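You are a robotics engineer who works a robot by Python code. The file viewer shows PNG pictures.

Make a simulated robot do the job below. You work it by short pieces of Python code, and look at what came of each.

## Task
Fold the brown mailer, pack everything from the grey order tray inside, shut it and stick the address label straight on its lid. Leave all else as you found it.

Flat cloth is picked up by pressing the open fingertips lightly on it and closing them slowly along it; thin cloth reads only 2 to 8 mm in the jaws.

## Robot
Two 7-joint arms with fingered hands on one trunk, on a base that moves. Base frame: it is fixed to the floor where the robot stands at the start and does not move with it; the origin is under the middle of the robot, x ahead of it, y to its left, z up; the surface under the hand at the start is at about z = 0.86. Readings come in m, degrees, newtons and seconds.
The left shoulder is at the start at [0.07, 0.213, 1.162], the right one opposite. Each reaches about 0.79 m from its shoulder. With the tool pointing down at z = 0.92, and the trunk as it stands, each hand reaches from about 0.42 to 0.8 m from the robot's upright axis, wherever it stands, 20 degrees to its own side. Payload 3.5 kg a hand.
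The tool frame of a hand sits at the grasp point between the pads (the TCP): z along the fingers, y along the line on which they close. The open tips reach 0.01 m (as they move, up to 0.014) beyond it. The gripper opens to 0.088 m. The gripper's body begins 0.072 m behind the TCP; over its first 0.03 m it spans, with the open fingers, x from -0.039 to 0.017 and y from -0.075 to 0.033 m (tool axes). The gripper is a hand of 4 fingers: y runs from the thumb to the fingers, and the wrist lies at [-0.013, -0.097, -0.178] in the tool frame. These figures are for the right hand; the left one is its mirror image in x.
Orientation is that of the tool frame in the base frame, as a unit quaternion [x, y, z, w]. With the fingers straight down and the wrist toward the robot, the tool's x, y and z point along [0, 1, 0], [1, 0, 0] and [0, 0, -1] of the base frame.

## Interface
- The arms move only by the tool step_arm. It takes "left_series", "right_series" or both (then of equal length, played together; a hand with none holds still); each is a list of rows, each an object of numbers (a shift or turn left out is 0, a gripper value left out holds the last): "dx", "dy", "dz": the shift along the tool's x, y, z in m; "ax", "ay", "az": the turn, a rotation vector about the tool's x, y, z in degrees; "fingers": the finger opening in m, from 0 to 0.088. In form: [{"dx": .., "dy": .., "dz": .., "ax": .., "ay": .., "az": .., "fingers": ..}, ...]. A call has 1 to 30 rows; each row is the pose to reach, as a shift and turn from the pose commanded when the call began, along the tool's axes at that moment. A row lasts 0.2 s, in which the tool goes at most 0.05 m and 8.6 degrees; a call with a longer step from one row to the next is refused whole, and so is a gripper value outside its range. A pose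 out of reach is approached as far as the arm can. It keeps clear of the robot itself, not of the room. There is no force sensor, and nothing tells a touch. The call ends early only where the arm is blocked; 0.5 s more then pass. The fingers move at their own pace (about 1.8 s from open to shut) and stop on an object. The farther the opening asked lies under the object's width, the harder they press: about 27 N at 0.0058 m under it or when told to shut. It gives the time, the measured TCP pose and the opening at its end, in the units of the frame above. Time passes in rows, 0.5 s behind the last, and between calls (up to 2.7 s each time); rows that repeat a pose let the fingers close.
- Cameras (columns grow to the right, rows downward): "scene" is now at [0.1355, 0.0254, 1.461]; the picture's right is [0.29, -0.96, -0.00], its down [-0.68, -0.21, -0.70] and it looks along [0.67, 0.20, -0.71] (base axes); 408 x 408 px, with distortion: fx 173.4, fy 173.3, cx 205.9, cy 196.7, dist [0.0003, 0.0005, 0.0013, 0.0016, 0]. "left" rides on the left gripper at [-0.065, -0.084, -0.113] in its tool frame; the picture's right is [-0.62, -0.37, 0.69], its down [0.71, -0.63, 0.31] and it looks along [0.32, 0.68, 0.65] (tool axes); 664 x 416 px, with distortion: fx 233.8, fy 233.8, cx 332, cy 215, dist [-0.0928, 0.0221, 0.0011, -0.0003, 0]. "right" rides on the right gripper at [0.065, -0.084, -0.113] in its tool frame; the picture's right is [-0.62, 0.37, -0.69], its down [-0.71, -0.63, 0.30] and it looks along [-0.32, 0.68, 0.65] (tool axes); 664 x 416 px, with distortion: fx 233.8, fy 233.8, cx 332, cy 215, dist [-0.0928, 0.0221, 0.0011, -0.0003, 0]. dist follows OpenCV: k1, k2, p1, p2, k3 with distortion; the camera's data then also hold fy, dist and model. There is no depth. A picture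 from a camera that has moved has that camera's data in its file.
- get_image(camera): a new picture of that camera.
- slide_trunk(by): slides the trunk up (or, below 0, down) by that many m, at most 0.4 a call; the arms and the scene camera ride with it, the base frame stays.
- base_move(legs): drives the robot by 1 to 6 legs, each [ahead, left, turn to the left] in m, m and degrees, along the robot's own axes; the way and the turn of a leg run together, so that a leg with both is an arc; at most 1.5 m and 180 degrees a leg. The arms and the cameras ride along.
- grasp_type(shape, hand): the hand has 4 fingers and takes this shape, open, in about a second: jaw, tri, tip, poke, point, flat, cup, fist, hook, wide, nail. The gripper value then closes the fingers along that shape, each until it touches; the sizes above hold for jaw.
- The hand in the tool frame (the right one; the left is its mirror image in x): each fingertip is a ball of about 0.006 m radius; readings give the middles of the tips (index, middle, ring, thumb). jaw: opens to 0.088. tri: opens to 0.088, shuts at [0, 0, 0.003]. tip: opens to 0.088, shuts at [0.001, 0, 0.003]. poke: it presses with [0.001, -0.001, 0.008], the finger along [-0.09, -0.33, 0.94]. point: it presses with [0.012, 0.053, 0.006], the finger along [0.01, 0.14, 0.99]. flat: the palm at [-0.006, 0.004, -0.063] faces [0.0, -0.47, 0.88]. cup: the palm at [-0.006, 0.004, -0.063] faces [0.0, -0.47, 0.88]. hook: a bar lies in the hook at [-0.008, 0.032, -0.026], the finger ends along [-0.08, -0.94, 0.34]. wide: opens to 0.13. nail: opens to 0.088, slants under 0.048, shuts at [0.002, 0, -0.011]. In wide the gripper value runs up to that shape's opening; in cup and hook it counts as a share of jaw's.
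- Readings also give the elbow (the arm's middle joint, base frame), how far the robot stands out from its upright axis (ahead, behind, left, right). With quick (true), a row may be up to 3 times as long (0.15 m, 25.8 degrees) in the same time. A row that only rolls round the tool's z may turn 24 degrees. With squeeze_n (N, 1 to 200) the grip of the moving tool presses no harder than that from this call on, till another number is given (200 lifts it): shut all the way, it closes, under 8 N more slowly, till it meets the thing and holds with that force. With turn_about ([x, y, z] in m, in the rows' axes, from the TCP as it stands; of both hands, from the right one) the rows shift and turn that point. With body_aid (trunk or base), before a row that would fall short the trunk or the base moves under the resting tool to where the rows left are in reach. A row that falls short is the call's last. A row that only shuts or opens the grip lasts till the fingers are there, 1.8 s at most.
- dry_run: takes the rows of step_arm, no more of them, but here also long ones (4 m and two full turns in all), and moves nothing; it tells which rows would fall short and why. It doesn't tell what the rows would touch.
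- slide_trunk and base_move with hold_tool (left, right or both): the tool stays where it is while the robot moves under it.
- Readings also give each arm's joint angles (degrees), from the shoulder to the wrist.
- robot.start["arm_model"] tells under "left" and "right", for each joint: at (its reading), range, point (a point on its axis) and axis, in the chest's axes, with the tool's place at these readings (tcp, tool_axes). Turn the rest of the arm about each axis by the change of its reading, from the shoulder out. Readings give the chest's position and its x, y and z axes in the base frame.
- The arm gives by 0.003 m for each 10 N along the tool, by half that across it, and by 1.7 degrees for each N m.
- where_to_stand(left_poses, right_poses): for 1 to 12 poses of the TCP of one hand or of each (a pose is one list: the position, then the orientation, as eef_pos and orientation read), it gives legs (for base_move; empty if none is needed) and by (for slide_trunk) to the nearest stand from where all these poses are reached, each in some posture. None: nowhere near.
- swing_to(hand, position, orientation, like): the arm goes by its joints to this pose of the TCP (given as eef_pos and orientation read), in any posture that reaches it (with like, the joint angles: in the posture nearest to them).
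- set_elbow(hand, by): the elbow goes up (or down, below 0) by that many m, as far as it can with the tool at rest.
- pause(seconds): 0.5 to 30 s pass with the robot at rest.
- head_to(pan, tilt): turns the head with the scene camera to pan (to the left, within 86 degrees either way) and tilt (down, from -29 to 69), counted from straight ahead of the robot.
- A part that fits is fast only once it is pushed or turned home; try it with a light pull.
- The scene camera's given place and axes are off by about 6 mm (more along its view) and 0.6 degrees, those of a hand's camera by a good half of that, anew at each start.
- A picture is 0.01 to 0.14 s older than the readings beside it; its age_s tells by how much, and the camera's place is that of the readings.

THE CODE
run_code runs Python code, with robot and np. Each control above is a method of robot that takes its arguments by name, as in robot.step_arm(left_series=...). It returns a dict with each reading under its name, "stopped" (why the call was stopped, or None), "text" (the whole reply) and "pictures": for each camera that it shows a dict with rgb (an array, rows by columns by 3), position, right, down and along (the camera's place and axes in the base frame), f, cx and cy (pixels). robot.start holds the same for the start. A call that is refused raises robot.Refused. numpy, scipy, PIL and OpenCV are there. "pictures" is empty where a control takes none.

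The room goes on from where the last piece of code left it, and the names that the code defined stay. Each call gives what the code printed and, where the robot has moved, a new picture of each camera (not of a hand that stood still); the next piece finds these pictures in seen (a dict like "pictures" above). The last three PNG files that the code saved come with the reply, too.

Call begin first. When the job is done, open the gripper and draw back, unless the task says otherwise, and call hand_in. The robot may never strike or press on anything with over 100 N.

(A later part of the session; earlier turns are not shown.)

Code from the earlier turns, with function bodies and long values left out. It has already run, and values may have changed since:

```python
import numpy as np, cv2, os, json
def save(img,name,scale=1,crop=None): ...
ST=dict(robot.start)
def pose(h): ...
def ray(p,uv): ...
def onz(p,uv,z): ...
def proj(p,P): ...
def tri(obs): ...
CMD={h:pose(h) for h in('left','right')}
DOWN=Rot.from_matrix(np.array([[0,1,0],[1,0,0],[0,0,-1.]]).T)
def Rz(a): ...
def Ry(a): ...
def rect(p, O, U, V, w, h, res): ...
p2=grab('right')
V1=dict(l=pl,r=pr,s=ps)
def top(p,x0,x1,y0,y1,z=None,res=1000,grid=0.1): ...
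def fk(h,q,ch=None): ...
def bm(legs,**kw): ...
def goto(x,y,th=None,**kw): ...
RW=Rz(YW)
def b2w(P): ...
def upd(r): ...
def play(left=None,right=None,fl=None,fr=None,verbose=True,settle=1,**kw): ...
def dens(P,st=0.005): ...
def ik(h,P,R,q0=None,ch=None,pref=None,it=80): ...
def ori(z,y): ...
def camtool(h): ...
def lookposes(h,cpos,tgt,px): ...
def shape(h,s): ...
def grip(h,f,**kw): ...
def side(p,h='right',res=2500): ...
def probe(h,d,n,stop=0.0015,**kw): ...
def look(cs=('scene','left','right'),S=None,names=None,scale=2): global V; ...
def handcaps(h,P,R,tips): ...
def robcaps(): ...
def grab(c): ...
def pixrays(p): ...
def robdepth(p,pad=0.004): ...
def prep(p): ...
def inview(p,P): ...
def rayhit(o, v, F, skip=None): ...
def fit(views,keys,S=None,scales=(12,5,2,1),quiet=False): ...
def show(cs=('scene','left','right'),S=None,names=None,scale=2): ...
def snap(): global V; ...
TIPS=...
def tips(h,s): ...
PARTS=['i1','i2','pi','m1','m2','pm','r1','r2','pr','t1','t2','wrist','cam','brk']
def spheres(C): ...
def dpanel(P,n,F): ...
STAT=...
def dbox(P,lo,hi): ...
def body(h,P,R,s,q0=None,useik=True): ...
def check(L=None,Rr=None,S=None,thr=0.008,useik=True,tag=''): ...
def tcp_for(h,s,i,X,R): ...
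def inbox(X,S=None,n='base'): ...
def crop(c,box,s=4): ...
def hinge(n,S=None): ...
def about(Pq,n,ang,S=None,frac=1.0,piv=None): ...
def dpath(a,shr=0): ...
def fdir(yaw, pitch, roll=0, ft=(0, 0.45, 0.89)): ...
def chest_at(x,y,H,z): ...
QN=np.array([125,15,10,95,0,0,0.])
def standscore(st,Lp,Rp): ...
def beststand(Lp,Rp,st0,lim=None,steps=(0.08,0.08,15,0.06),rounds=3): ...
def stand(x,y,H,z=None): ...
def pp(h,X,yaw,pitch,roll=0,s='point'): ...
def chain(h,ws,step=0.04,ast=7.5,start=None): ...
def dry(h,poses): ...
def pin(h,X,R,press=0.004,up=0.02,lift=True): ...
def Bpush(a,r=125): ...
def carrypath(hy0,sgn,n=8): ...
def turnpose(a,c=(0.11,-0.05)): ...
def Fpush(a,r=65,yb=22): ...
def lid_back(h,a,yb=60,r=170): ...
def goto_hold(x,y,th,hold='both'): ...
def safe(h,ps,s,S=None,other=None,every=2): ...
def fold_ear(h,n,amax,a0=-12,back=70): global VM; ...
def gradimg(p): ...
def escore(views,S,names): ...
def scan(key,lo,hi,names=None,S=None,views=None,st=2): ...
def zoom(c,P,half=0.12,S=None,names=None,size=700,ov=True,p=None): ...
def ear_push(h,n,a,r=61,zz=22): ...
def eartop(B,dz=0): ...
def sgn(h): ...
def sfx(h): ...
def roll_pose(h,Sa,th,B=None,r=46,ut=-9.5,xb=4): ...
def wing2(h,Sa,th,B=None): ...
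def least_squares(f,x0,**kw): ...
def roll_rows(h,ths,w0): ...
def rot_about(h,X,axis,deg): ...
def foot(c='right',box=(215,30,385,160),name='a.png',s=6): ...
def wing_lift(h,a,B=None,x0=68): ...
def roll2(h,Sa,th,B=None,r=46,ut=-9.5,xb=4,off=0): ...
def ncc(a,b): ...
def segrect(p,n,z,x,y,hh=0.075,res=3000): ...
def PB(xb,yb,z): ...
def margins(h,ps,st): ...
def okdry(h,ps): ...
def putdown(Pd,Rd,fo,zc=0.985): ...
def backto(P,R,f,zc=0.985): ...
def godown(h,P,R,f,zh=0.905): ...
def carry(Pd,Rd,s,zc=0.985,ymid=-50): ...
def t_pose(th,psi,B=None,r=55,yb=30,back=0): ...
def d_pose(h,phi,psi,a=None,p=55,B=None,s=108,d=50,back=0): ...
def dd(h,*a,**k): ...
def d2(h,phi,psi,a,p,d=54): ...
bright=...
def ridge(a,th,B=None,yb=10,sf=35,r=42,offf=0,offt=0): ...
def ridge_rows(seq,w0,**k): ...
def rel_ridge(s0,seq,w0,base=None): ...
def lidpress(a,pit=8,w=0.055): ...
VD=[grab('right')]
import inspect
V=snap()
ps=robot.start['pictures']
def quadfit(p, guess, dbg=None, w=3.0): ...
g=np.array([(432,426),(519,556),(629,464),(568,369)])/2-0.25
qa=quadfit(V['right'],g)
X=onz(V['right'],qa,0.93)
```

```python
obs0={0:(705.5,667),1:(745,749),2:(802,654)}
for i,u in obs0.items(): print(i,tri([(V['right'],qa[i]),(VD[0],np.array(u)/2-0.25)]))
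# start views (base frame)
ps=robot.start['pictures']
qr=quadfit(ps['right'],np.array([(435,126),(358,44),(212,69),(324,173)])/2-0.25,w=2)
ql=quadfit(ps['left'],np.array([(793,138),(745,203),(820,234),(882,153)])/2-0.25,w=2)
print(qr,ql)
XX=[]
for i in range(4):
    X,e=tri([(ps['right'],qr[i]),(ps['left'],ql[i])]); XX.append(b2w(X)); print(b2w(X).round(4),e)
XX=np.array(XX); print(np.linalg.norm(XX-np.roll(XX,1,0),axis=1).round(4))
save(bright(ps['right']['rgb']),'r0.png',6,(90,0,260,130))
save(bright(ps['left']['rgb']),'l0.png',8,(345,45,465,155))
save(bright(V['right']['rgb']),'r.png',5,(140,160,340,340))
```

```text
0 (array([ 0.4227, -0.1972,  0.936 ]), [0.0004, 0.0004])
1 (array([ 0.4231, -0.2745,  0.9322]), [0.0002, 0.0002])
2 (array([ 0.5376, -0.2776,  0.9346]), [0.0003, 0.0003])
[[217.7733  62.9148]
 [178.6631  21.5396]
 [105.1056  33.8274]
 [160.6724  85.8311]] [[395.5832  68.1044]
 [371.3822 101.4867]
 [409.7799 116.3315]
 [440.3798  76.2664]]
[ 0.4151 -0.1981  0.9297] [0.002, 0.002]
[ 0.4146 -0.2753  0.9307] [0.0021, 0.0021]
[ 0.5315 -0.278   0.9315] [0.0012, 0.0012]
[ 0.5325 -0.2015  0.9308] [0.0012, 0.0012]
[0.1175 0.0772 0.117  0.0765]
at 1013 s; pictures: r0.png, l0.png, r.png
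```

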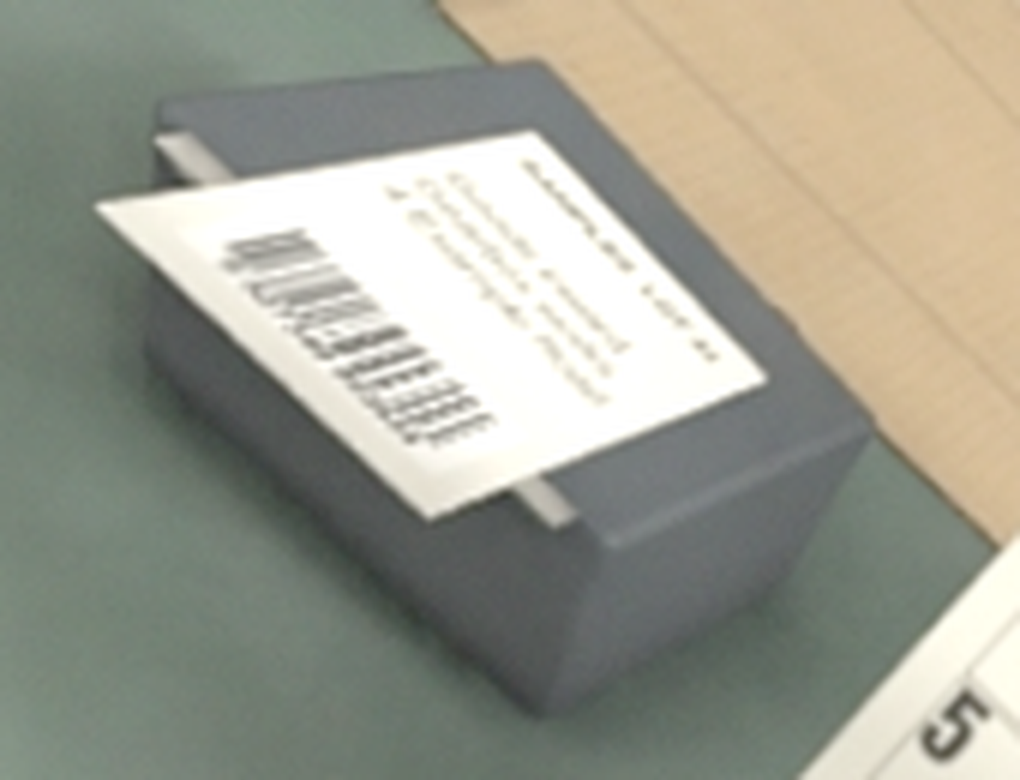

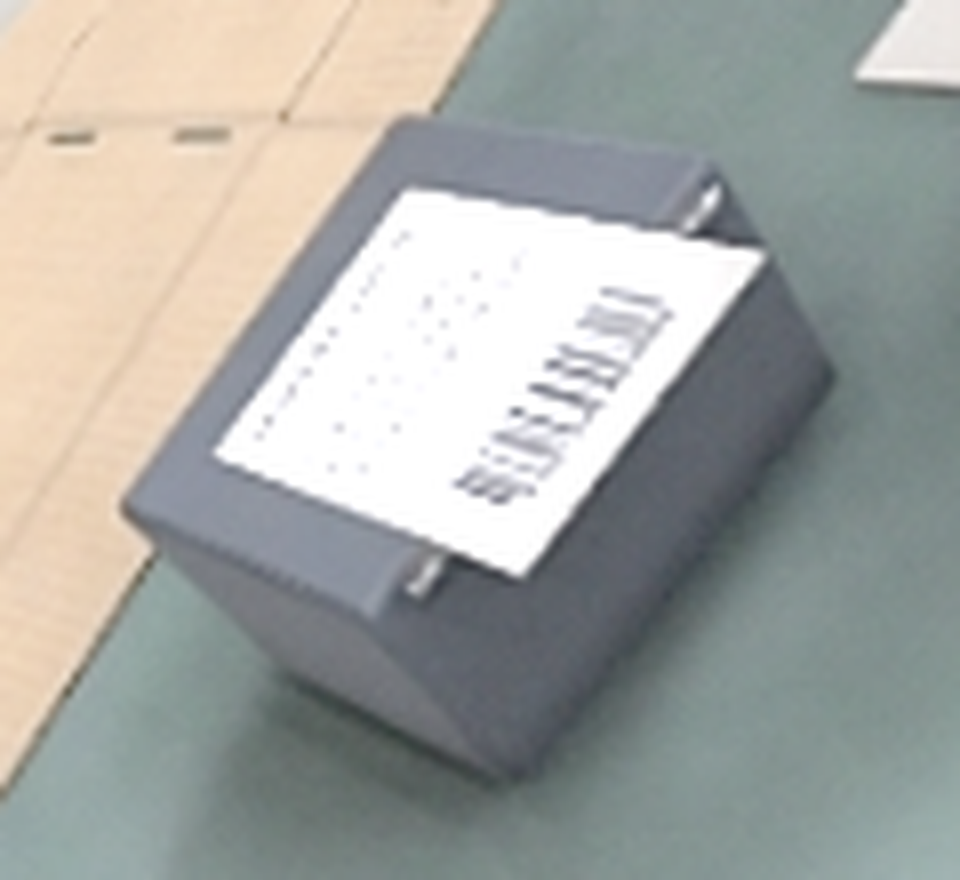

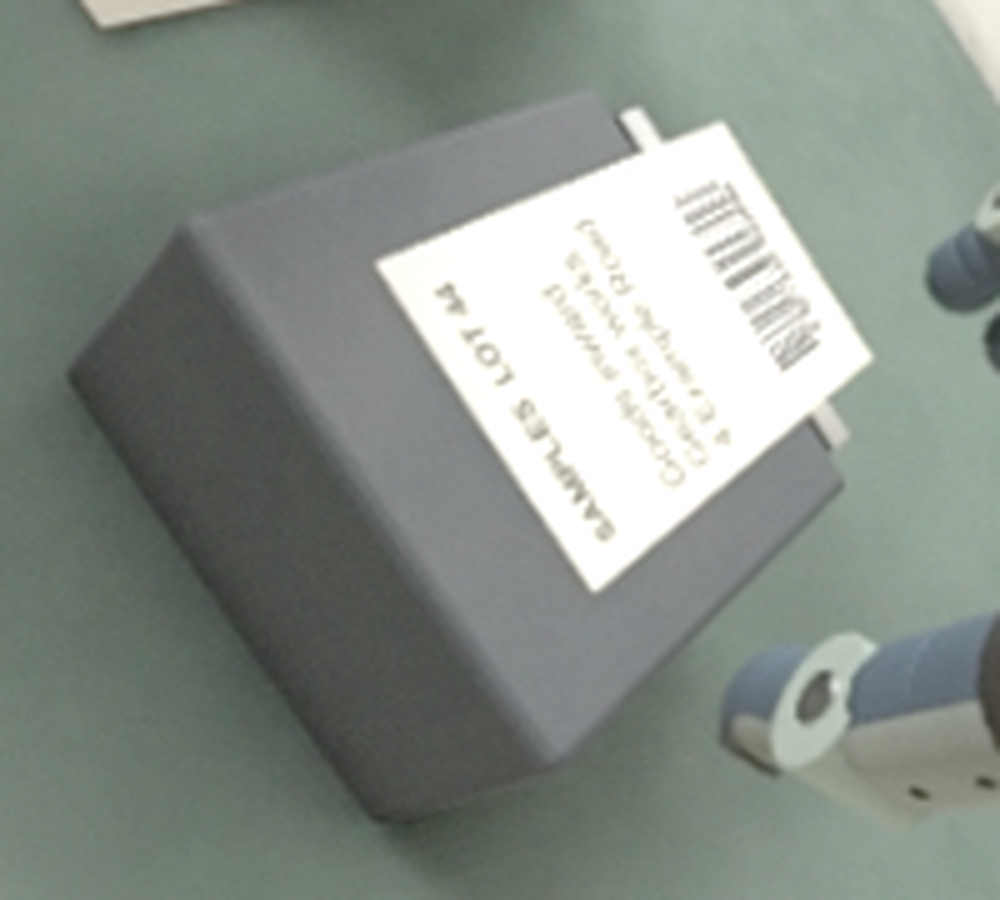

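```python
def toW(p):
    q=dict(p); q['position']=b2w(p['position'])
    for k in('right','down','along'): q[k]=RW.inv().apply(p[k])
    return q
r0=toW(ps['right']); l0=toW(ps['left'])
a=top(V['right'],0.36,0.58,-0.33,-0.14,0.934,3000,0.02); b=top(r0,0.36,0.58,-0.33,-0.14,0.932,3000,0.02); c=top(l0,0.36,0.58,-0.33,-0.14,0.93,3000,0.02)
save(np.hstack([a,b,c]),'t.png')
print(STAT, PARTS if len(str(PARTS))<3000 else len(PARTS)); print(TIPS)
print({k:v for k,v in ST.items() if k not in('pictures','text')})
```

```text
{'table': ([0.005, -0.55, 0.82], [0.86, 0.82, 0.859]), 'wall': ([-2, -1, 0], [2, -0.575, 3]), 'card': ([0.45, -0.1, 0.8], [0.66, 0.335, 1.13]), 'disp': ([0.4, -0.3, 0.8], [0.54, -0.165, 0.94]), 'tray': ([0.115, 0.245, 0.8], [0.39, 0.61, 0.876])} ['i1', 'i2', 'pi', 'm1', 'm2', 'pm', 'r1', 'r2', 'pr', 't1', 't2', 'wrist', 'cam', 'brk']
{('jaw', 0.088): [[0.005, 0.049, 0.002], [-0.009, 0.05, 0.003], [-0.023, 0.05, 0], [0, -0.05, 0.001]], 'nail': [[0, 0.03, -0.011], [-0.008, -0.003, -0.04], [-0.021, -0.0055, -0.047], [0.001, -0.029, -0.011]], 'flat': [[0.0081, 0.0795, -0.018], [-0.0082, 0.0869, -0.0139], [-0.0271, 0.0772, -0.0151], [0.0402, 0.0441, -0.0387]], 'point': [[0.0121, 0.055, -0.0017], [-0.0081, -0.0058, -0.0445], [-0.0211, -0.0079, -0.0497], [0.0153, 0.0284, -0.0231]], 'poke': [[0.0009, 0.0032, 0.0028], [-0.008, -0.0031, -0.0348], [-0.0207, -0.0049, -0.0419], [0.0107, 0.0012, -0.0313]], 'hook': [[0.0062, 0.0289, -0.0123], [-0.0091, 0.0322, -0.0082], [-0.024, 0.0278, -0.0115], [0.0419, 0.0418, -0.0358]], 'wide': [[0.0051, 0.07, -0.0126], [-0.0094, 0.0683, -0.0105], [-0.0234, 0.0669, -0.0116], [0.0061, -0.0662, -0.0089]], 'tri': [[0.007, 0.02, 0.003], [-0.008, 0.02, 0.003], [-0.021, -0.006, -0.047], [0, -0.02, 0.003]], 'tric': [[0.007, 0.0075, 0.003], [-0.008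, 0.0075, 0.003], [-0.021, -0.006, -0.047], [0, -0.0075, 0.003]], 'tipc': [[0.001, 0.006, 0.003], [-0.007, -0.003, -0.045], [-0.021, -0.006, -0.05], [0, -0.006, 0.003]], 'tip22': [[0.001, 0.017, 0.003], [-0.007, -0.003, -0.04], [-0.021, -0.006, -0.046], [0, -0.017, 0.003]]}
{'stopped': None, 'clock': 1012.7, 'left_eef_pos': array([0.1197, 0.4433, 1.0818]), 'left_orientation': array([ 0.7802,  0.6255, -0.    ,  0.    ]), 'left_gripper_width': 0.0228, 'left_shape': 'tip', 'left_fingertips': [[-0.0016, 0.0184, 0.0037], [0.0071, -0.0026, -0.0399], [0.0207, -0.0062, -0.0462], [0.0007, -0.0175, 0.0018]], 'left_joint angles': [153.4, 0.2, -41.5, 98.1, -54.9, -23.4, -20.0], 'left_elbow': array([-0.1543,  0.306 ,  1.3712]), 'right_eef_pos': array([ 0.3974, -0.2693,  1.0394]), 'right_orientation': array([-0.608 , -0.7893, -0.0682, -0.0519]), 'right_gripper_width': 0.056, 'right_shape': 'tri', 'right_fingertips': [[0.0075, 0.0337, 0.0034], [-0.0065, 0.0335, 0.0029], [-0.0219, -0.0063, -0.0471], [0.0005, -0.0337, 0.0031]], 'right_joint angles': [140.5, 45.4, 17.9, 71.2, 20.3, -21.5, -53.6], 'right_elbow': array([-0.0089, -0.3295,  1.2666]), 'trunk travel left (down, up)': [-0.684, 0.156], 'robot x, y, heading': [np.float64(-0.3182), np.float64(0.0295), 12.4], 'stands out': [0.69, 0.265, 0.426, 0.514], 'chest position': array([-0.3161,  0.0308,  1.1198]), 'chest axes': array([[ 0.977 ,  0.2132, -0.003 ],
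       [-0.2132,  0.9771,  0.0004],
       [ 0.003 ,  0.0003,  1.    ]]), 'head pan, tilt': [0.0, 42.1], 'arm_model': {'left': {'at': [159.37, -9.24, -52.72, 122.31, -47.82, -12.01, -16.88], 'range': [[-66.0, 170.0], [-23.0, 147.0], [-147.0, 147.0], [2.0, 144.0], [-84.0, 84.0], [-115.0, 115.0], [-172.0, 172.0]], 'point': [[0.0668, 0.1449, 0.0004], [0.0668, 0.2124, 0.0004], [0.0974, 0.1981, 0.0823], [0.1864, 0.1876, 0.2706], [0.2781, 0.362, 0.1651], [0.3323, 0.3663, 0.1175], [0.3656, 0.3664, 0.0737]], 'axis': [[0.0, -1.0, -0.0004], [-0.9368, -0.0001, 0.3498], [-0.3452, 0.161, -0.9246], [-0.7114, 0.5977, 0.3697], [0.619, 0.2837, 0.7323], [0.2311, -0.957, 0.1754], [-0.6054, -0.0003, 0.7959]], 'slides': [False, False, False, False, False, False, False], 'tcp': [0.43, 0.3538, -0.0599], 'tool_axes': [[0.0001, 1.0, 0.0004], [1.0, -0.0001, 0.0045], [0.0045, 0.0004, -1.0]]}, 'right': {'at': [146.87, 15.95, 49.79, 102.84, 52.59, -11.41, -6.13], 'range': [[-66.0, 170.0], [-23.0, 147.0], [-147.0, 147.0], [2.0, 144.0], [-84.0, 84.0], [-115.0, 115.0], [-172.0, 172.0]], 'point': [[0.0668, -0.1459, 0.0003], [0.0668, -0.2134, 0.0003], [0.1132, -0.2377, 0.0717], [0.2402, -0.2733, 0.2332], [0.3751, -0.1041, 0.1773], [0.4293, -0.1056, 0.1294], [0.4626, -0.1056, 0.0857]], 'axis': [[0.0, -1.0, -0.0004], [0.8389, 0.0002, -0.5443], [0.5234, -0.2751, 0.8065], [-0.5441, 0.6205, 0.5648], [-0.656, 0.105, -0.7474], [-0.0849, -0.9943, -0.0652], [0.6054, 0.0004, -0.7959]], 'slides': [False, False, False, False, False, False, False], 'tcp': [0.527, -0.0929, -0.0479], 'tool_axes': [[-0.0001, 1.0, 0.0005], [1.0, 0.0001, 0.0045], [0.0045, 0.0005, -1.0]]}}, 'taken': '', "right joints allow a turn about the tool's z of": [90.0, -50.0], 'right hand out of reach, approached as far as the arm can': 'row 1', "left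 joints allow a turn about the tool's z of": [50.0, -40.0], 'left hand out of reach, approached as far as the arm can': 'row 3 (row 3: the arm would meet the other arm; short by 0.007 m and 3.0 degrees)'}
at 1013 s; pictures: t.png
```

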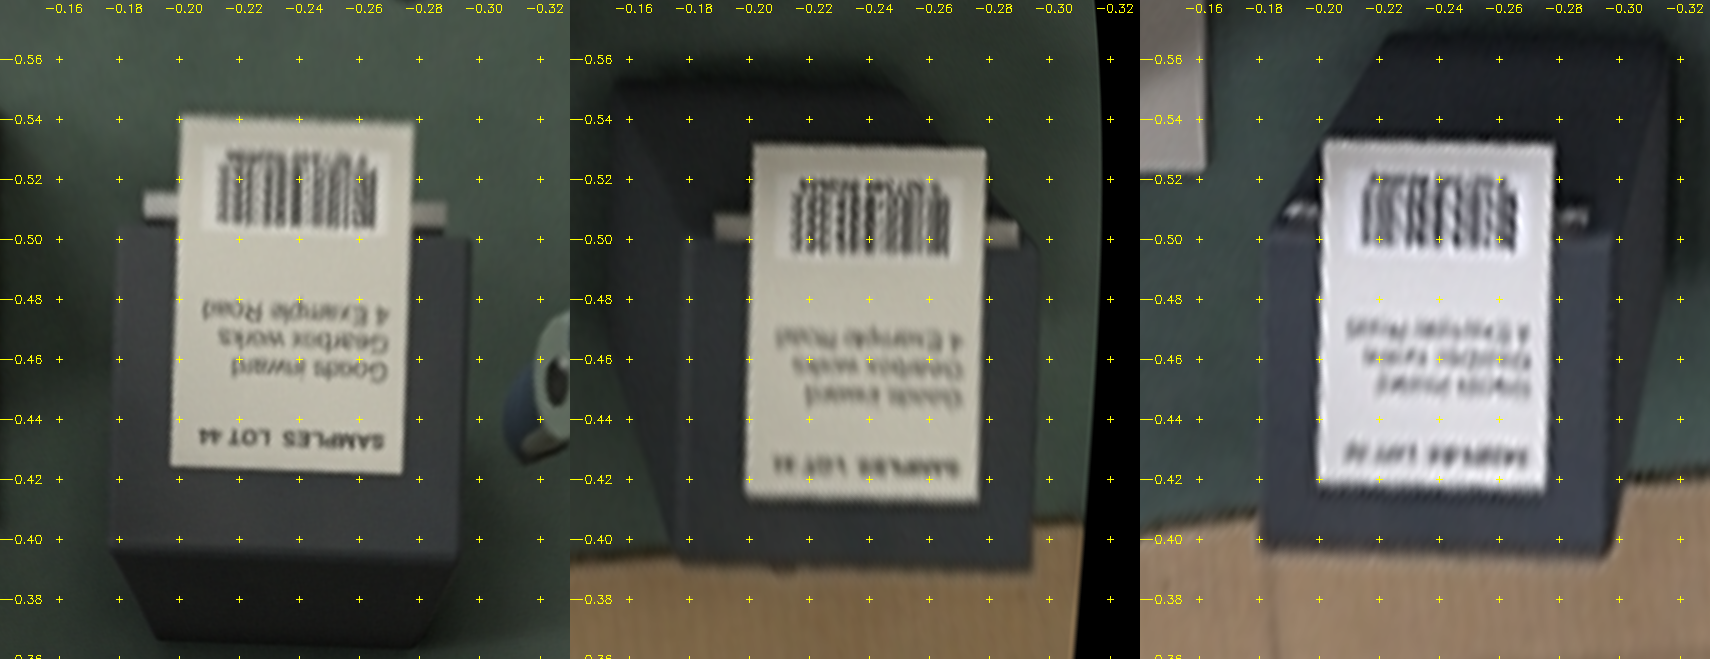

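```python
allp=[]
def walk(o,name,d=0):
    if isinstance(o,dict):
        if 'rgb' in o and 'position' in o: allp.append((name,o)); return
        if d<3:
            for k,v in list(o.items()): walk(v,f'{name}.{k}',d+1)
    elif isinstance(o,(list,tuple)) and d<3 and len(o)<200:
        for i,v in enumerate(o): walk(v,f'{name}.{i}',d+1)
for k,v_ in list(globals().items()):
    if not k.startswith('_') and k not in('allp',) and isinstance(v_,(dict,list,tuple)): walk(v_,k)
seenid=set()
for n,p in allp:
    if id(p['rgb']) in seenid: continue
    seenid.add(id(p['rgb'])); print(n,np.round(p['position'],2),np.round(p['along'],2),p['rgb'].shape[:2])
import os; print([f for f in os.listdir('.') if f.endswith('png')])
```

```text
seen.scene [ 1.4  -0.04  1.42] [-0.7  -0.24 -0.67] (408, 408)
seen.right [0.91 0.2  1.14] [-0.85  0.02 -0.53] (416, 664)
seen.left [ 1.24 -0.4   1.19] [-0.72 -0.25 -0.65] (416, 664)
ST.pictures.scene [0.14 0.03 1.46] [ 0.67  0.2  -0.71] (408, 408)
ST.pictures.right [ 0.45 -0.03  1.22] [ 0.68 -0.32 -0.65] (416, 664)
ST.pictures.left [0.35 0.29 1.21] [ 0.68  0.32 -0.65] (416, 664)
pics.0 [ 0.03 -2.71  1.59] [ 0.75 -0.33 -0.57] (408, 408)
pics.1 [-0.02 -2.76  1.59] [ 0.3  -0.76 -0.57] (408, 408)
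V.scene [-0.17  0.06  1.42] [ 0.72  0.15 -0.67] (408, 408)
V.left [0.02 0.4  1.2 ] [ 0.74  0.16 -0.65] (416, 664)
V.right [ 0.28 -0.24  1.13] [ 0.84 -0.11 -0.53] (416, 664)
p1 [ 0.51 -0.16  1.2 ] [ 0.68 -0.32 -0.66] (416, 664)
p2 [ 0.53 -0.3   1.21] [ 0.68 -0.32 -0.65] (416, 664)
V1.l [0.51 0.2  1.36] [ 0.68  0.33 -0.65] (416, 664)
V1.r [ 0.57 -0.45  1.35] [ 0.68 -0.33 -0.65] (416, 664)
V1.s [ 0.14 -0.    1.57] [ 0.7   0.   -0.71] (408, 408)
A1.l [ 0.12 -2.96  1.23] [ 0.33 -0.39 -0.86] (416, 664)
A1.r [-0.16 -2.99  1.23] [-0.24 -0.46 -0.86] (416, 664)
A2.s [ 0.14 -3.22  1.56] [ 0.42 -0.48 -0.77] (408, 408)
A2.l [ 0.39 -3.3   1.23] [ 0.5  -0.13 -0.86] (416, 664)
A2.r [ 0.18 -3.48  1.23] [ 0.07 -0.51 -0.86] (416, 664)
A3.s [ 0.47 -3.58  1.56] [ 0.33 -0.55 -0.77] (408, 408)
A3.l [ 0.71 -3.69  1.23] [ 0.47 -0.21 -0.86] (416, 664)
A3.r [ 0.47 -3.84  1.23] [-0.02 -0.52 -0.86] (416, 664)
B1.scene [-0.46  0.    1.57] [ 0.71  0.   -0.71] (408, 408)
B1.left [-0.24  0.14  1.23] [ 0.43  0.29 -0.86] (416, 664)
B1.right [-0.24 -0.14  1.23] [ 0.43 -0.29 -0.86] (416, 664)
CAL.0 [-0.3  0.1  1.5] [ 0.7  -0.01 -0.71] (408, 408)
CAL.1 [0.02 0.23 1.16] [ 0.69  0.32 -0.65] (416, 664)
CAL.2 [-0.   -0.16  1.16] [ 0.68 -0.32 -0.66] (416, 664)
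CAL.3 [-0.3  0.1  1.5] [ 0.7  -0.01 -0.71] (408, 408)
CAL.4 [0.1  0.12 1.11] [ 0.49  0.58 -0.65] (416, 664)
CAL.5 [ 0.09 -0.19  1.09] [ 0.48 -0.58 -0.66] (416, 664)
CAL.6 [-0.3  0.1  1.5] [ 0.7  -0.01 -0.71] (408, 408)
CAL.7 [0.09 0.17 1.15] [ 0.75 -0.13 -0.65] (416, 664)
CAL.8 [ 0.04 -0.08  1.14] [ 0.75  0.13 -0.65] (416, 664)
CAL.9 [-0.3  0.1  1.5] [ 0.7  -0.02 -0.71] (408, 408)
CAL.10 [0.11 0.38 1.11] [ 0.58  0.13 -0.81] (416, 664)
CAL.11 [ 0.08 -0.11  1.13] [ 0.57 -0.14 -0.81] (416, 664)
CAL.12 [-0.3   0.1   1.51] [ 0.7  -0.02 -0.71] (408, 408)
CAL.13 [0.13 0.43 1.13] [ 0.56 -0.5  -0.66] (416, 664)
CAL.14 [ 0.11 -0.16  1.11] [ 0.54  0.53 -0.65] (416, 664)
CAL.15 [-0.3  0.1  1.5] [ 0.7  -0.01 -0.71] (408, 408)
CAL.16 [0.01 0.09 1.08] [ 0.69  0.32 -0.65] (416, 664)
CAL.17 [ 0.01 -0.1   1.07] [ 0.68 -0.32 -0.66] (416, 664)
CAL.18 [-0.3  0.1  1.5] [ 0.7  -0.02 -0.71] (408, 408)
CAL.19 [-0.03  0.17  1.21] [ 0.57  0.18 -0.8 ] (416, 664)
CAL.20 [-0.02 -0.08  1.21] [ 0.55 -0.18 -0.81] (416, 664)
SH.('jaw', 0.088) [0.05 0.13 1.06] [ 0.43 -0.8  -0.42] (416, 664)
SH.('jaw', 0.0) [0.05 0.13 1.06] [ 0.43 -0.8  -0.42] (416, 664)
SH.('nail', 0.04) [0.05 0.13 1.06] [ 0.43 -0.8  -0.42] (416, 664)
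SH.('nail', 0.015) [0.05 0.13 1.06] [ 0.43 -0.8  -0.42] (416, 664)
SH.('flat', None) [0.05 0.13 1.06] [ 0.43 -0.8  -0.42] (416, 664)
SH.('point', None) [0.05 0.13 1.06] [ 0.43 -0.8  -0.42] (416, 664)
SH.('poke', None) [0.05 0.13 1.06] [ 0.43 -0.8  -0.42] (416, 664)
SH.('hook', None) [0.05 0.13 1.06] [ 0.43 -0.8  -0.42] (416, 664)
SH.('wide', None) [0.05 0.13 1.06] [ 0.43 -0.8  -0.42] (416, 664)
VM.scene [-0.22  0.03  1.42] [ 0.55 -0.16 -0.82] (408, 408)
VM.left [0.04 0.14 0.98] [ 0.62 -0.56 -0.54] (416, 664)
VM.right [ 0.02 -0.14  0.98] [ 0.62  0.44 -0.65] (416, 664)
VT.0 [0.05 0.44 1.18] [ 0.71  0.26 -0.65] (416, 664)
VT.1 [0.14 0.52 1.11] [ 0.75  0.13 -0.65] (416, 664)
VT.2 [0.1  0.36 1.12] [ 0.75  0.13 -0.65] (416, 664)
pA [0.07 0.37 1.01] [ 0.58 -0.49 -0.65] (416, 664)
pB [0.1  0.42 1.05] [ 0.58 -0.49 -0.65] (416, 664)
VD.0 [ 0.2  -0.01  1.19] [ 0.76 -0.04 -0.65] (416, 664)
VD.1 [ 0.28 -0.24  1.13] [ 0.84 -0.11 -0.53] (416, 664)
['s0.png', 'r.png', 't.png', 'a.png', 'c.png', 's.png', 'l0.png', 'l.png', 'r0.png', 'b.png']
at 1013 s; pictures: none, as the robot has not moved
```

```python
ims=[]
for p in (V1['r'],p2,V1['s']):
    q=toW(p)
    O=np.array([0.462,-0.10,1.14]); Vv=np.array([0.66-0.47,0,0.862-1.125]); Vv/=np.linalg.norm(Vv)
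    ims.append(rect(q,O+np.array([0,-0.02,0]),[0,1,0],Vv,0.48,0.37,2200))
for i,im in enumerate(ims): save(bright(im),'abc'[i]+'.png')
```

```text
at 1013 s; pictures: a.png, b.png, c.png
```

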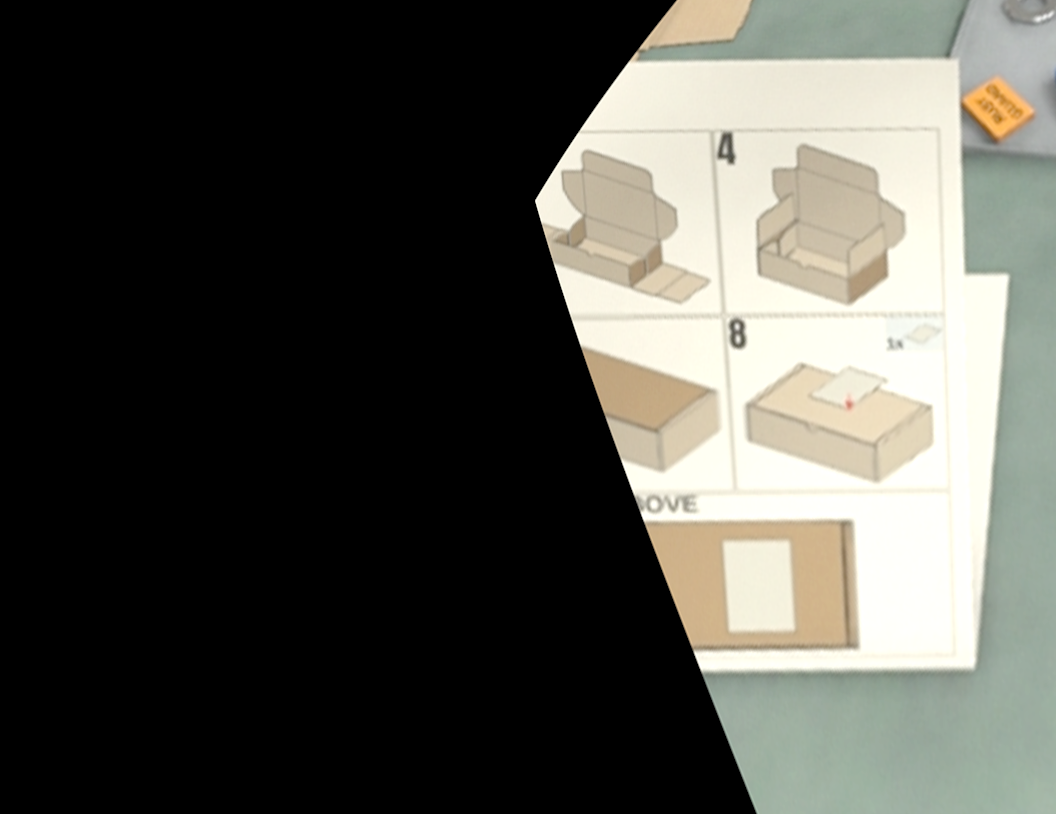

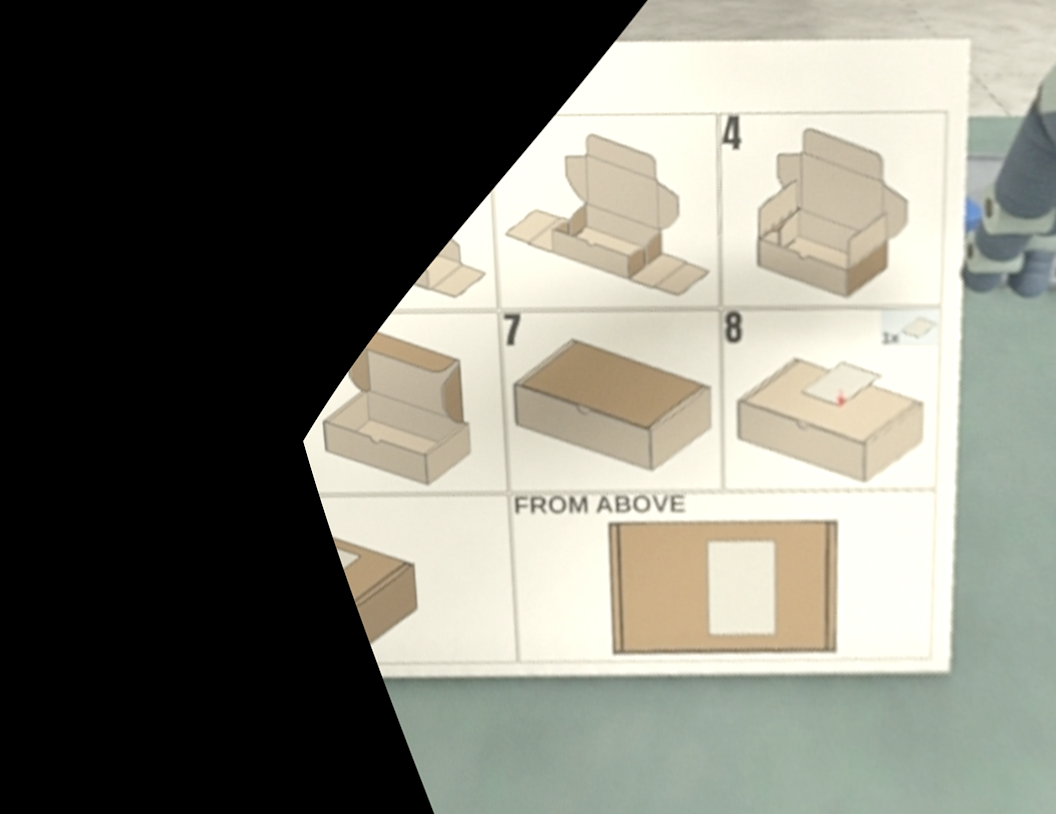

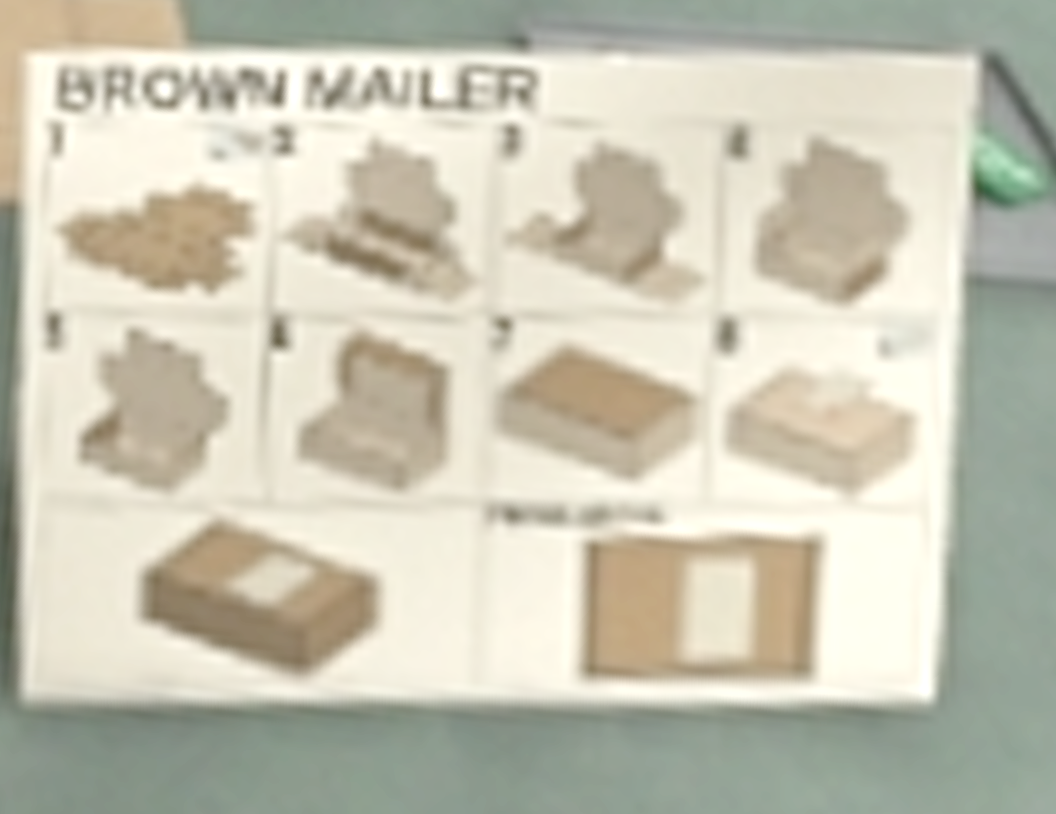

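```python
import time
LY=-1.7
G=np.array([0.528,-0.239,0.936])
def RB(b,a=0,yaw=LY): return Rz(yaw)*Ry(-b)*Rz(90)*Ry(-a)*DOWN
print(RB(30).as_matrix().round(2))
t0=time.time()
for b in(0,15,30,45,60):
    best=[]
    for H in(15,30,45,60,75):
        for y in(-0.2,-0.1,0.0):
            for z in(1.12,1.2):
                q,e,m=ik('right',G,RB(b),QN.copy(),chest_at(-0.27,y,H,z),it=50); best.append((round(m-2000*e),H,y,z,q.round().astype(int).tolist(),fk('right',q,chest_at(-0.27,y,H,z))[2][3].round(2).tolist() if 'ch' in inspect.signature(fk).parameters else 0))
    best.sort(key=lambda x:-x[0]); print(b); [print('  ',x) for x in best[:4]]
print(time.time()-t0)
```

```text
[[-0.87  0.03  0.5 ]
 [ 0.03  1.   -0.01]
 [-0.5   0.   -0.87]]
0
   (0, 60, -0.2, 1.12, [102, 71, 25, 11, 0, -88, -96], [0.24, -0.29, 1.12])
   (-22, 60, -0.2, 1.2, [82, 75, 44, 18, -5, -78, -96], [0.24, -0.31, 1.17])
   (-28, 45, -0.2, 1.12, [103, 54, 27, 21, 0, -78, -92], [0.22, -0.34, 1.14])
   (-51, 45, -0.2, 1.2, [85, 53, 41, 15, 0, -75, -96], [0.22, -0.33, 1.16])
15
   (36, 45, -0.2, 1.12, [117, 55, -4, 38, -37, -54, -70], [0.21, -0.36, 1.17])
   (35, 60, -0.2, 1.2, [135, 75, -26, 44, -34, -48, -83], [0.23, -0.34, 1.23])
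   (27, 45, -0.2, 1.2, [96, 56, 10, 29, -39, -51, -71], [0.22, -0.35, 1.19])
   (27, 45, -0.1, 1.12, [115, 66, 7, 29, -26, -68, -86], [0.21, -0.31, 1.15])
30
   (42, 30, -0.2, 1.12, [112, 32, -9, 44, -41, -29, -71], [0.18, -0.37, 1.19])
   (40, 45, -0.2, 1.2, [115, 50, -22, 57, -44, -17, -81], [0.22, -0.35, 1.25])
   (37, 45, -0.2, 1.12, [133, 48, -28, 63, -39, -25, -82], [0.2, -0.36, 1.23])
   (37, 45, -0.1, 1.2, [116, 65, -18, 47, -47, -30, -87], [0.2, -0.31, 1.23])
45
   (43, 30, -0.2, 1.12, [119, 27, -20, 64, -41, -3, -83], [0.17, -0.36, 1.22])
   (40, 30, -0.2, 1.2, [105, 27, -19, 57, -44, 4, -82], [0.19, -0.35, 1.24])
   (38, 45, 0.0, 1.2, [126, 80, -19, 46, -46, -31, -110], [0.17, -0.28, 1.2])
   (36, 30, -0.1, 1.12, [120, 40, -23, 59, -48, -11, -90], [0.17, -0.32, 1.21])
60
   (38, 30, -0.2, 1.12, [118, 22, -26, 74, -46, 20, -94], [0.17, -0.33, 1.22])
   (37, 30, -0.2, 1.2, [103, 21, -27, 65, -47, 28, -90], [0.19, -0.32, 1.24])
   (35, 15, -0.1, 1.2, [92, 19, -20, 38, -49, 15, -84], [0.14, -0.32, 1.18])
   (34, 15, -0.1, 1.12, [107, 19, -19, 51, -50, 9, -89], [0.14, -0.32, 1.17])
6.068573713302612
at 1013 s; pictures: none, as the robot has not moved
```

```python
ims=[]
for pan,tilt in((0,69),(-80,65)):
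    upd(robot.head_to(pan=pan,tilt=tilt)); p=grab('scene'); ims.append(p)
save(np.hstack([bright(p['rgb']) for p in ims]),'s.png',2)
a=[top(p,-0.8,0.4,-0.75,0.45,z,600,0.1) for p,z in((ims[0],0.2),(ims[1],0.0))]
save(bright(np.hstack(a)),'t.png')
FL=ims
```

```text
at 1016 s; pictures: scene, s.png, t.png
```

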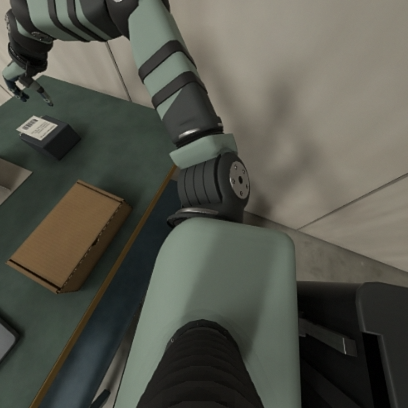

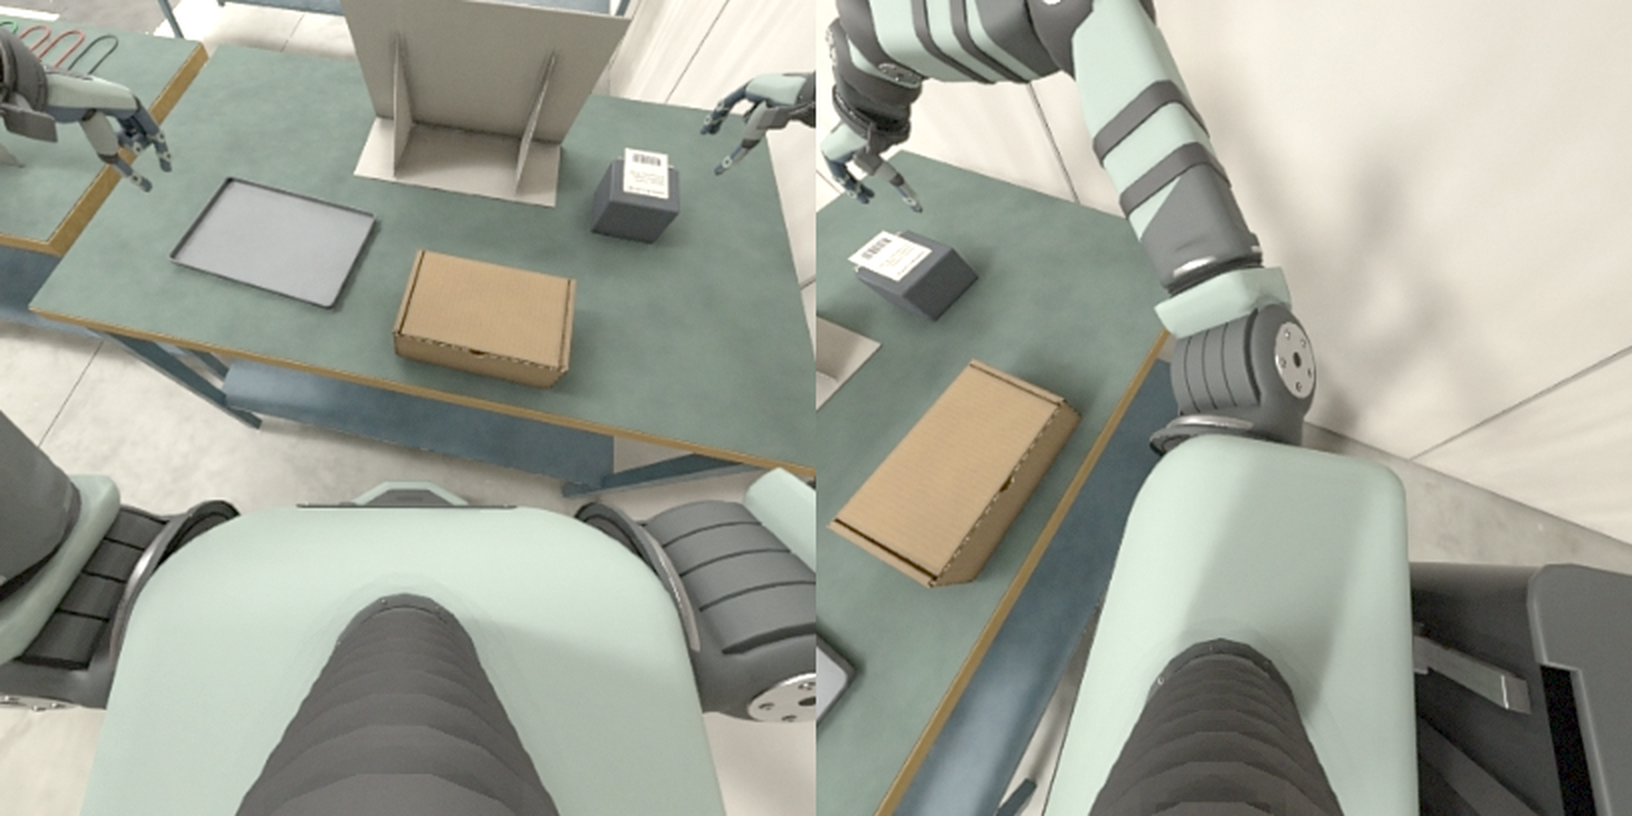

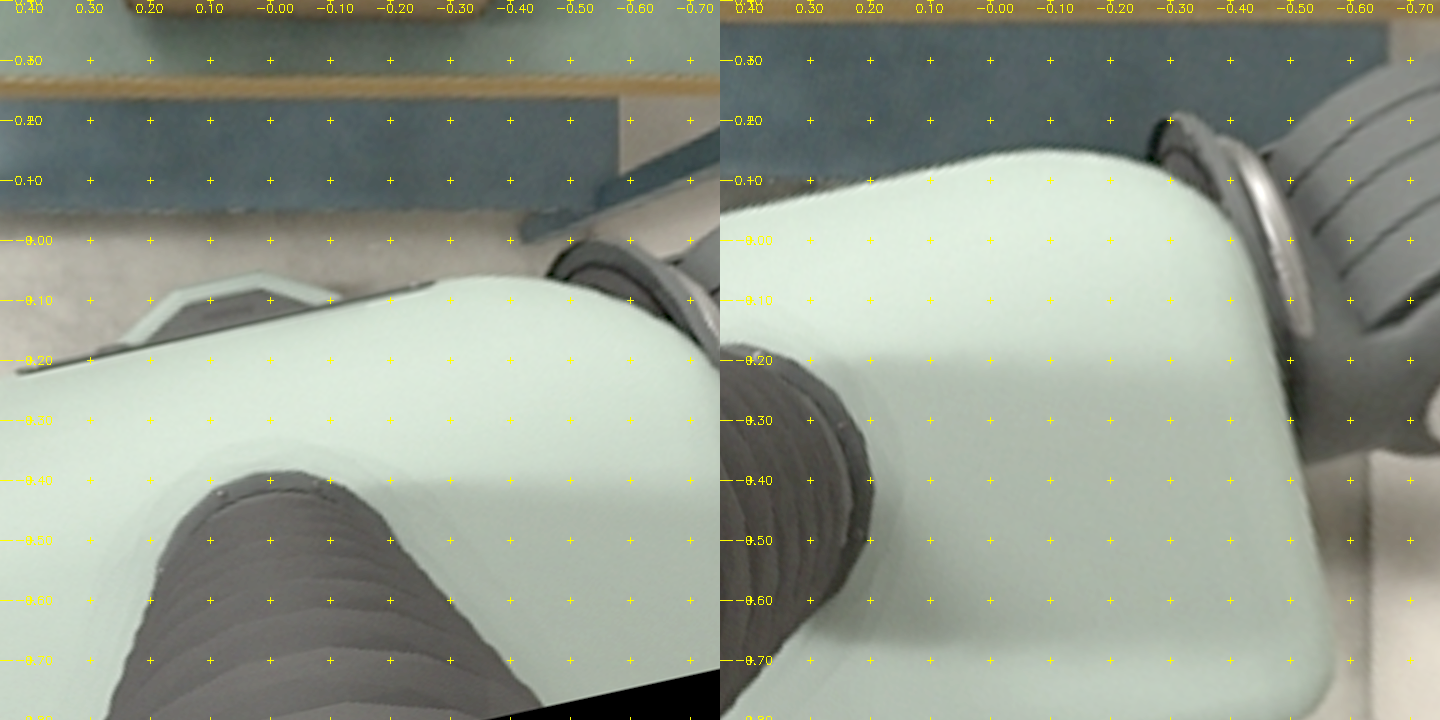

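```python
upd(robot.head_to(pan=-60,tilt=38))
r=bm([[0,0,38]],hold_tool='right'); print(r['stopped'],ST['robot x, y, heading'],pose('right')[0],pose('left')[0],ST['right_elbow'],ST['right_joint angles'])
print(CMD)
for st in((-0.27,-0.15,50,1.12),(-0.26,-0.15,55,1.12),(-0.26,-0.15,50,1.12),(-0.255,-0.17,55,1.12),(-0.25,-0.15,55,1.12)):
    print(st,margins('right',[(G+[0,0,dz],RB(b)) for b in(5,8,10,12,15) for dz in(0,0.05)],st))
```

```text
base [np.float64(-0.3203), np.float64(0.0296), 23.6] None ['cut short: leg 1'] [0.584, 0.265, 0.425, 0.611] 1019.4
None [np.float64(-0.3203), np.float64(0.0296), 23.6] [ 0.3972 -0.2719  1.0394] [0.0283 0.5222 1.0806] [-0.0043 -0.3465  1.25  ] [165.8, 61.1, 1.9, 78.9, 31.9, -17.2, -64.3]
{'left': (array([0.0283, 0.5222, 1.0806]), Rotation.from_matrix(array([[ 0.0183,  0.9998, -0.    ],
                            [ 0.9998, -0.0183,  0.    ],
                            [ 0.    , -0.    , -1.    ]]))), 'right': (array([ 0.3972, -0.2719,  1.0394]), Rotation.from_matrix(array([[-0.2555,  0.9522,  0.1674],
                            [ 0.9668,  0.251 ,  0.0476],
                            [ 0.0033,  0.174 , -0.9847]])))}
(-0.27, -0.15, 50, 1.12) [4, 1, 26, 24, 33, 32, 38, 31, 31, 23]
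(-0.26, -0.15, 55, 1.12) [28, 25, 32, 25, 29, 24, 29, 24, 30, 24]
(-0.26, -0.15, 50, 1.12) [24, 23, 32, 31, 36, 33, 37, 29, 33, 25]
(-0.255, -0.17, 55, 1.12) [33, 28, 30, 24, 29, 23, 30, 24, 27, 24]
(-0.25, -0.15, 55, 1.12) [30, 24, 26, 23, 29, 24, 27, 24, 23, 21]
at 1019 s; pictures: scene, left
```

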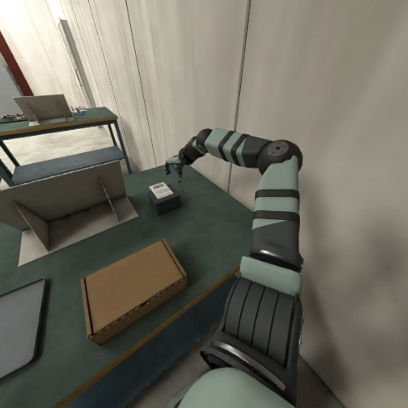

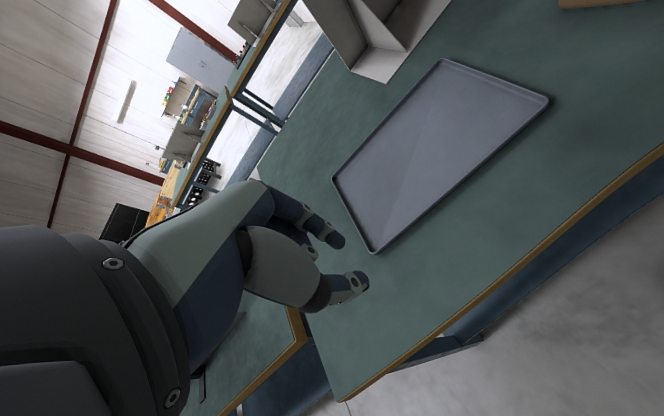

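```python
P1=np.array([0.38,-0.22,1.01])
ps_=chain('right',[(P1,RB(20))])
TIPS['tri88']=[[0.007,0.05,0.003],[-0.008,0.05,0.003],[-0.021,-0.006,-0.047],[0,-0.05,0.002]]
safe('right',ps_,'tri88',every=4)
if okdry('right',ps_): play(right=ps_,fr=0.088)
print(ST['right_elbow'],ST['stands out'],ST['right_fingertips'])
```

```text
[ 0.3955 -0.2667  1.0365] R 
[ 0.3886 -0.2459  1.0247] R 
[ 0.3817 -0.2252  1.0129] R 
[ 0.38 -0.22  1.01] R 
every row is in reach
right at [ 0.3788 -0.2198  1.0095] err [-0.0012  0.0002 -0.0005] 0.1 w 0.0817 q [ 147   53   -1   65    2  -58 -113] t 1022.3
[ 0.0349 -0.3049  1.252 ] [0.575, 0.265, 0.425, 0.636] [[0.0068, 0.0505, 0.0014], [-0.0071, 0.0504, 0.0039], [-0.0219, -0.0063, -0.0471], [0.0001, -0.0502, 0.0012]]
at 1022 s; pictures: scene, right
```

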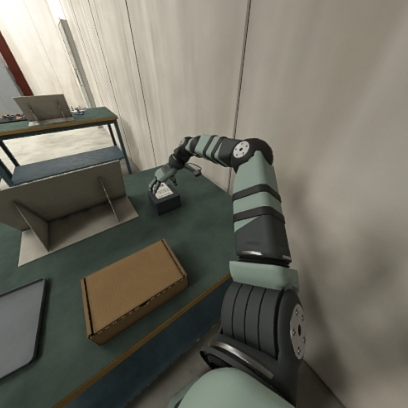

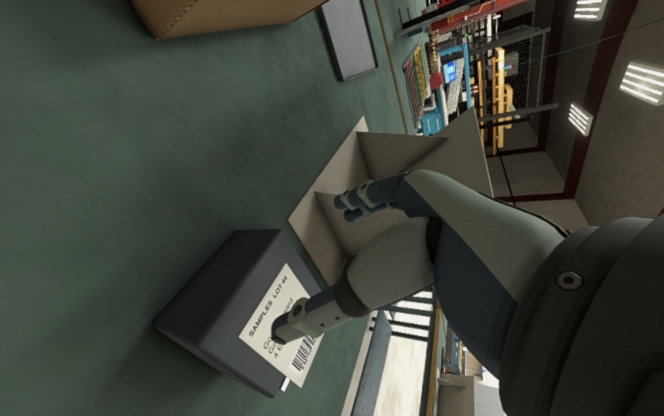

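```python
VD.append(grab('right'))
r=goto(-0.275,-0.03)
print(pose('right')[0],ST['right_elbow'])
X,Y,H=ST['robot x, y, heading']
r=bm([[0,0,10]],hold_tool='right'); print(pose('right')[0],ST['right_elbow'],ST['right_joint angles'])
ps_=chain('right',[(np.array([0.48,-0.24,1.0]),RB(20))])
if okdry('right',ps_): play(right=ps_)
print(ST['right_elbow'])
```

```text
base [np.float64(-0.269), np.float64(-0.0286), 23.7] None [] [0.575, 0.265, 0.425, 0.637] 1026.2
[ 0.425  -0.2779  1.0097] [ 0.0843 -0.3641  1.2528]
base [np.float64(-0.271), np.float64(-0.0258), 34.0] None [] [0.559, 0.265, 0.425, 0.704] 1028.7
[ 0.4257 -0.2753  1.0094] [ 0.0866 -0.3476  1.2611] [170.2, 56.7, -30.9, 70.7, -5.4, -58.3, -111.3]
every row is in reach
right at [ 0.4803 -0.2385  1.0008] err [0.0003 0.0015 0.0008] 0.3 w 0.0817 q [ 145   58   -8   54   -7  -62 -106] t 1030.1
[ 0.1382 -0.3128  1.2299]
at 1030 s; pictures: scene, right, left
```

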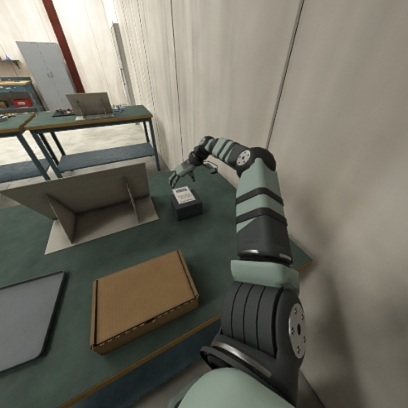

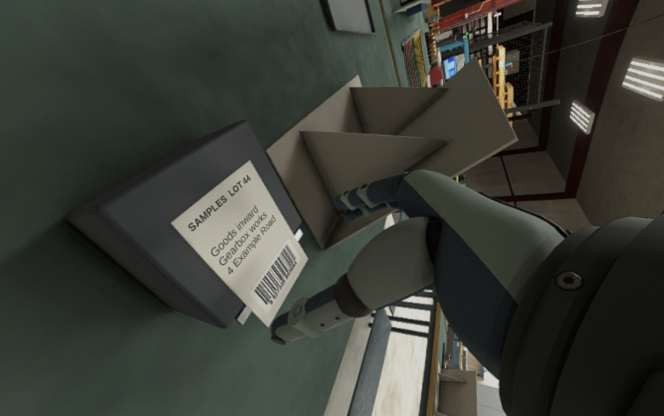

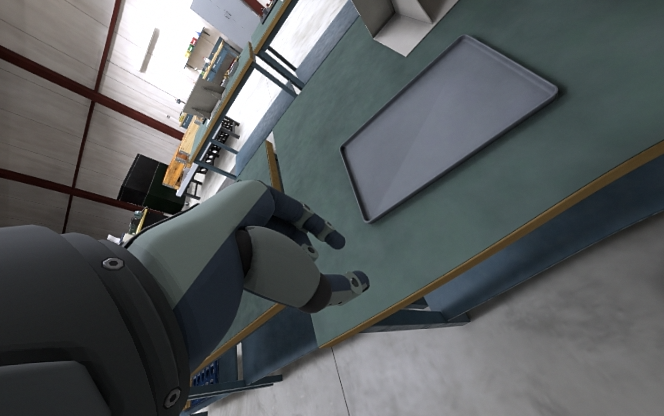

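```python
VD.append(grab('right'))
goto_hold(-0.262,-0.14,34,'right'); print(pose('right')[0],ST['right_elbow'],ST['right_joint angles'])
ps_=chain('right',[(np.array([0.515,-0.24,0.985]),RB(14))])
if okdry('right',ps_): play(right=ps_)
VD.append(grab('right'))
bm([[0,0,13]],hold_tool='right'); print(pose('right')[0],ST['right_elbow'],ST['right_joint angles'])
print(dry('right',[(np.array([0.515,-0.24,0.985]),RB(14)),(G+[0,0,0.03],RB(10)),(G,RB(10)),(G+[0.015,0,0.01],RB(10))]))
VD.append(grab('right'))
```

```text
base [np.float64(-0.2627), np.float64(-0.1423), 33.8] None [] [0.609, 0.265, 0.425, 0.606] 1035.6
[ 0.4809 -0.24    1.0006] [ 0.1522 -0.3937  1.2599] [144.8, 49.0, -3.9, 68.7, -5.5, -47.0, -98.5]
every row is in reach
right at [ 0.5143 -0.2437  0.9851] err [-0.0007 -0.0037  0.0001] 0.3 w 0.0817 q [123  49  11  43  -8 -63 -93] t 1037.4
base [np.float64(-0.2617), np.float64(-0.1394), 46.8] None [] [0.559, 0.265, 0.425, 0.734] 1040.0
[ 0.5126 -0.246   0.9846] [ 0.1897 -0.355   1.2266] [152.8, 60.8, -19.5, 55.0, -6.8, -60.4, -98.0]
every row is in reach
at 1040 s; pictures: scene, right, left
```

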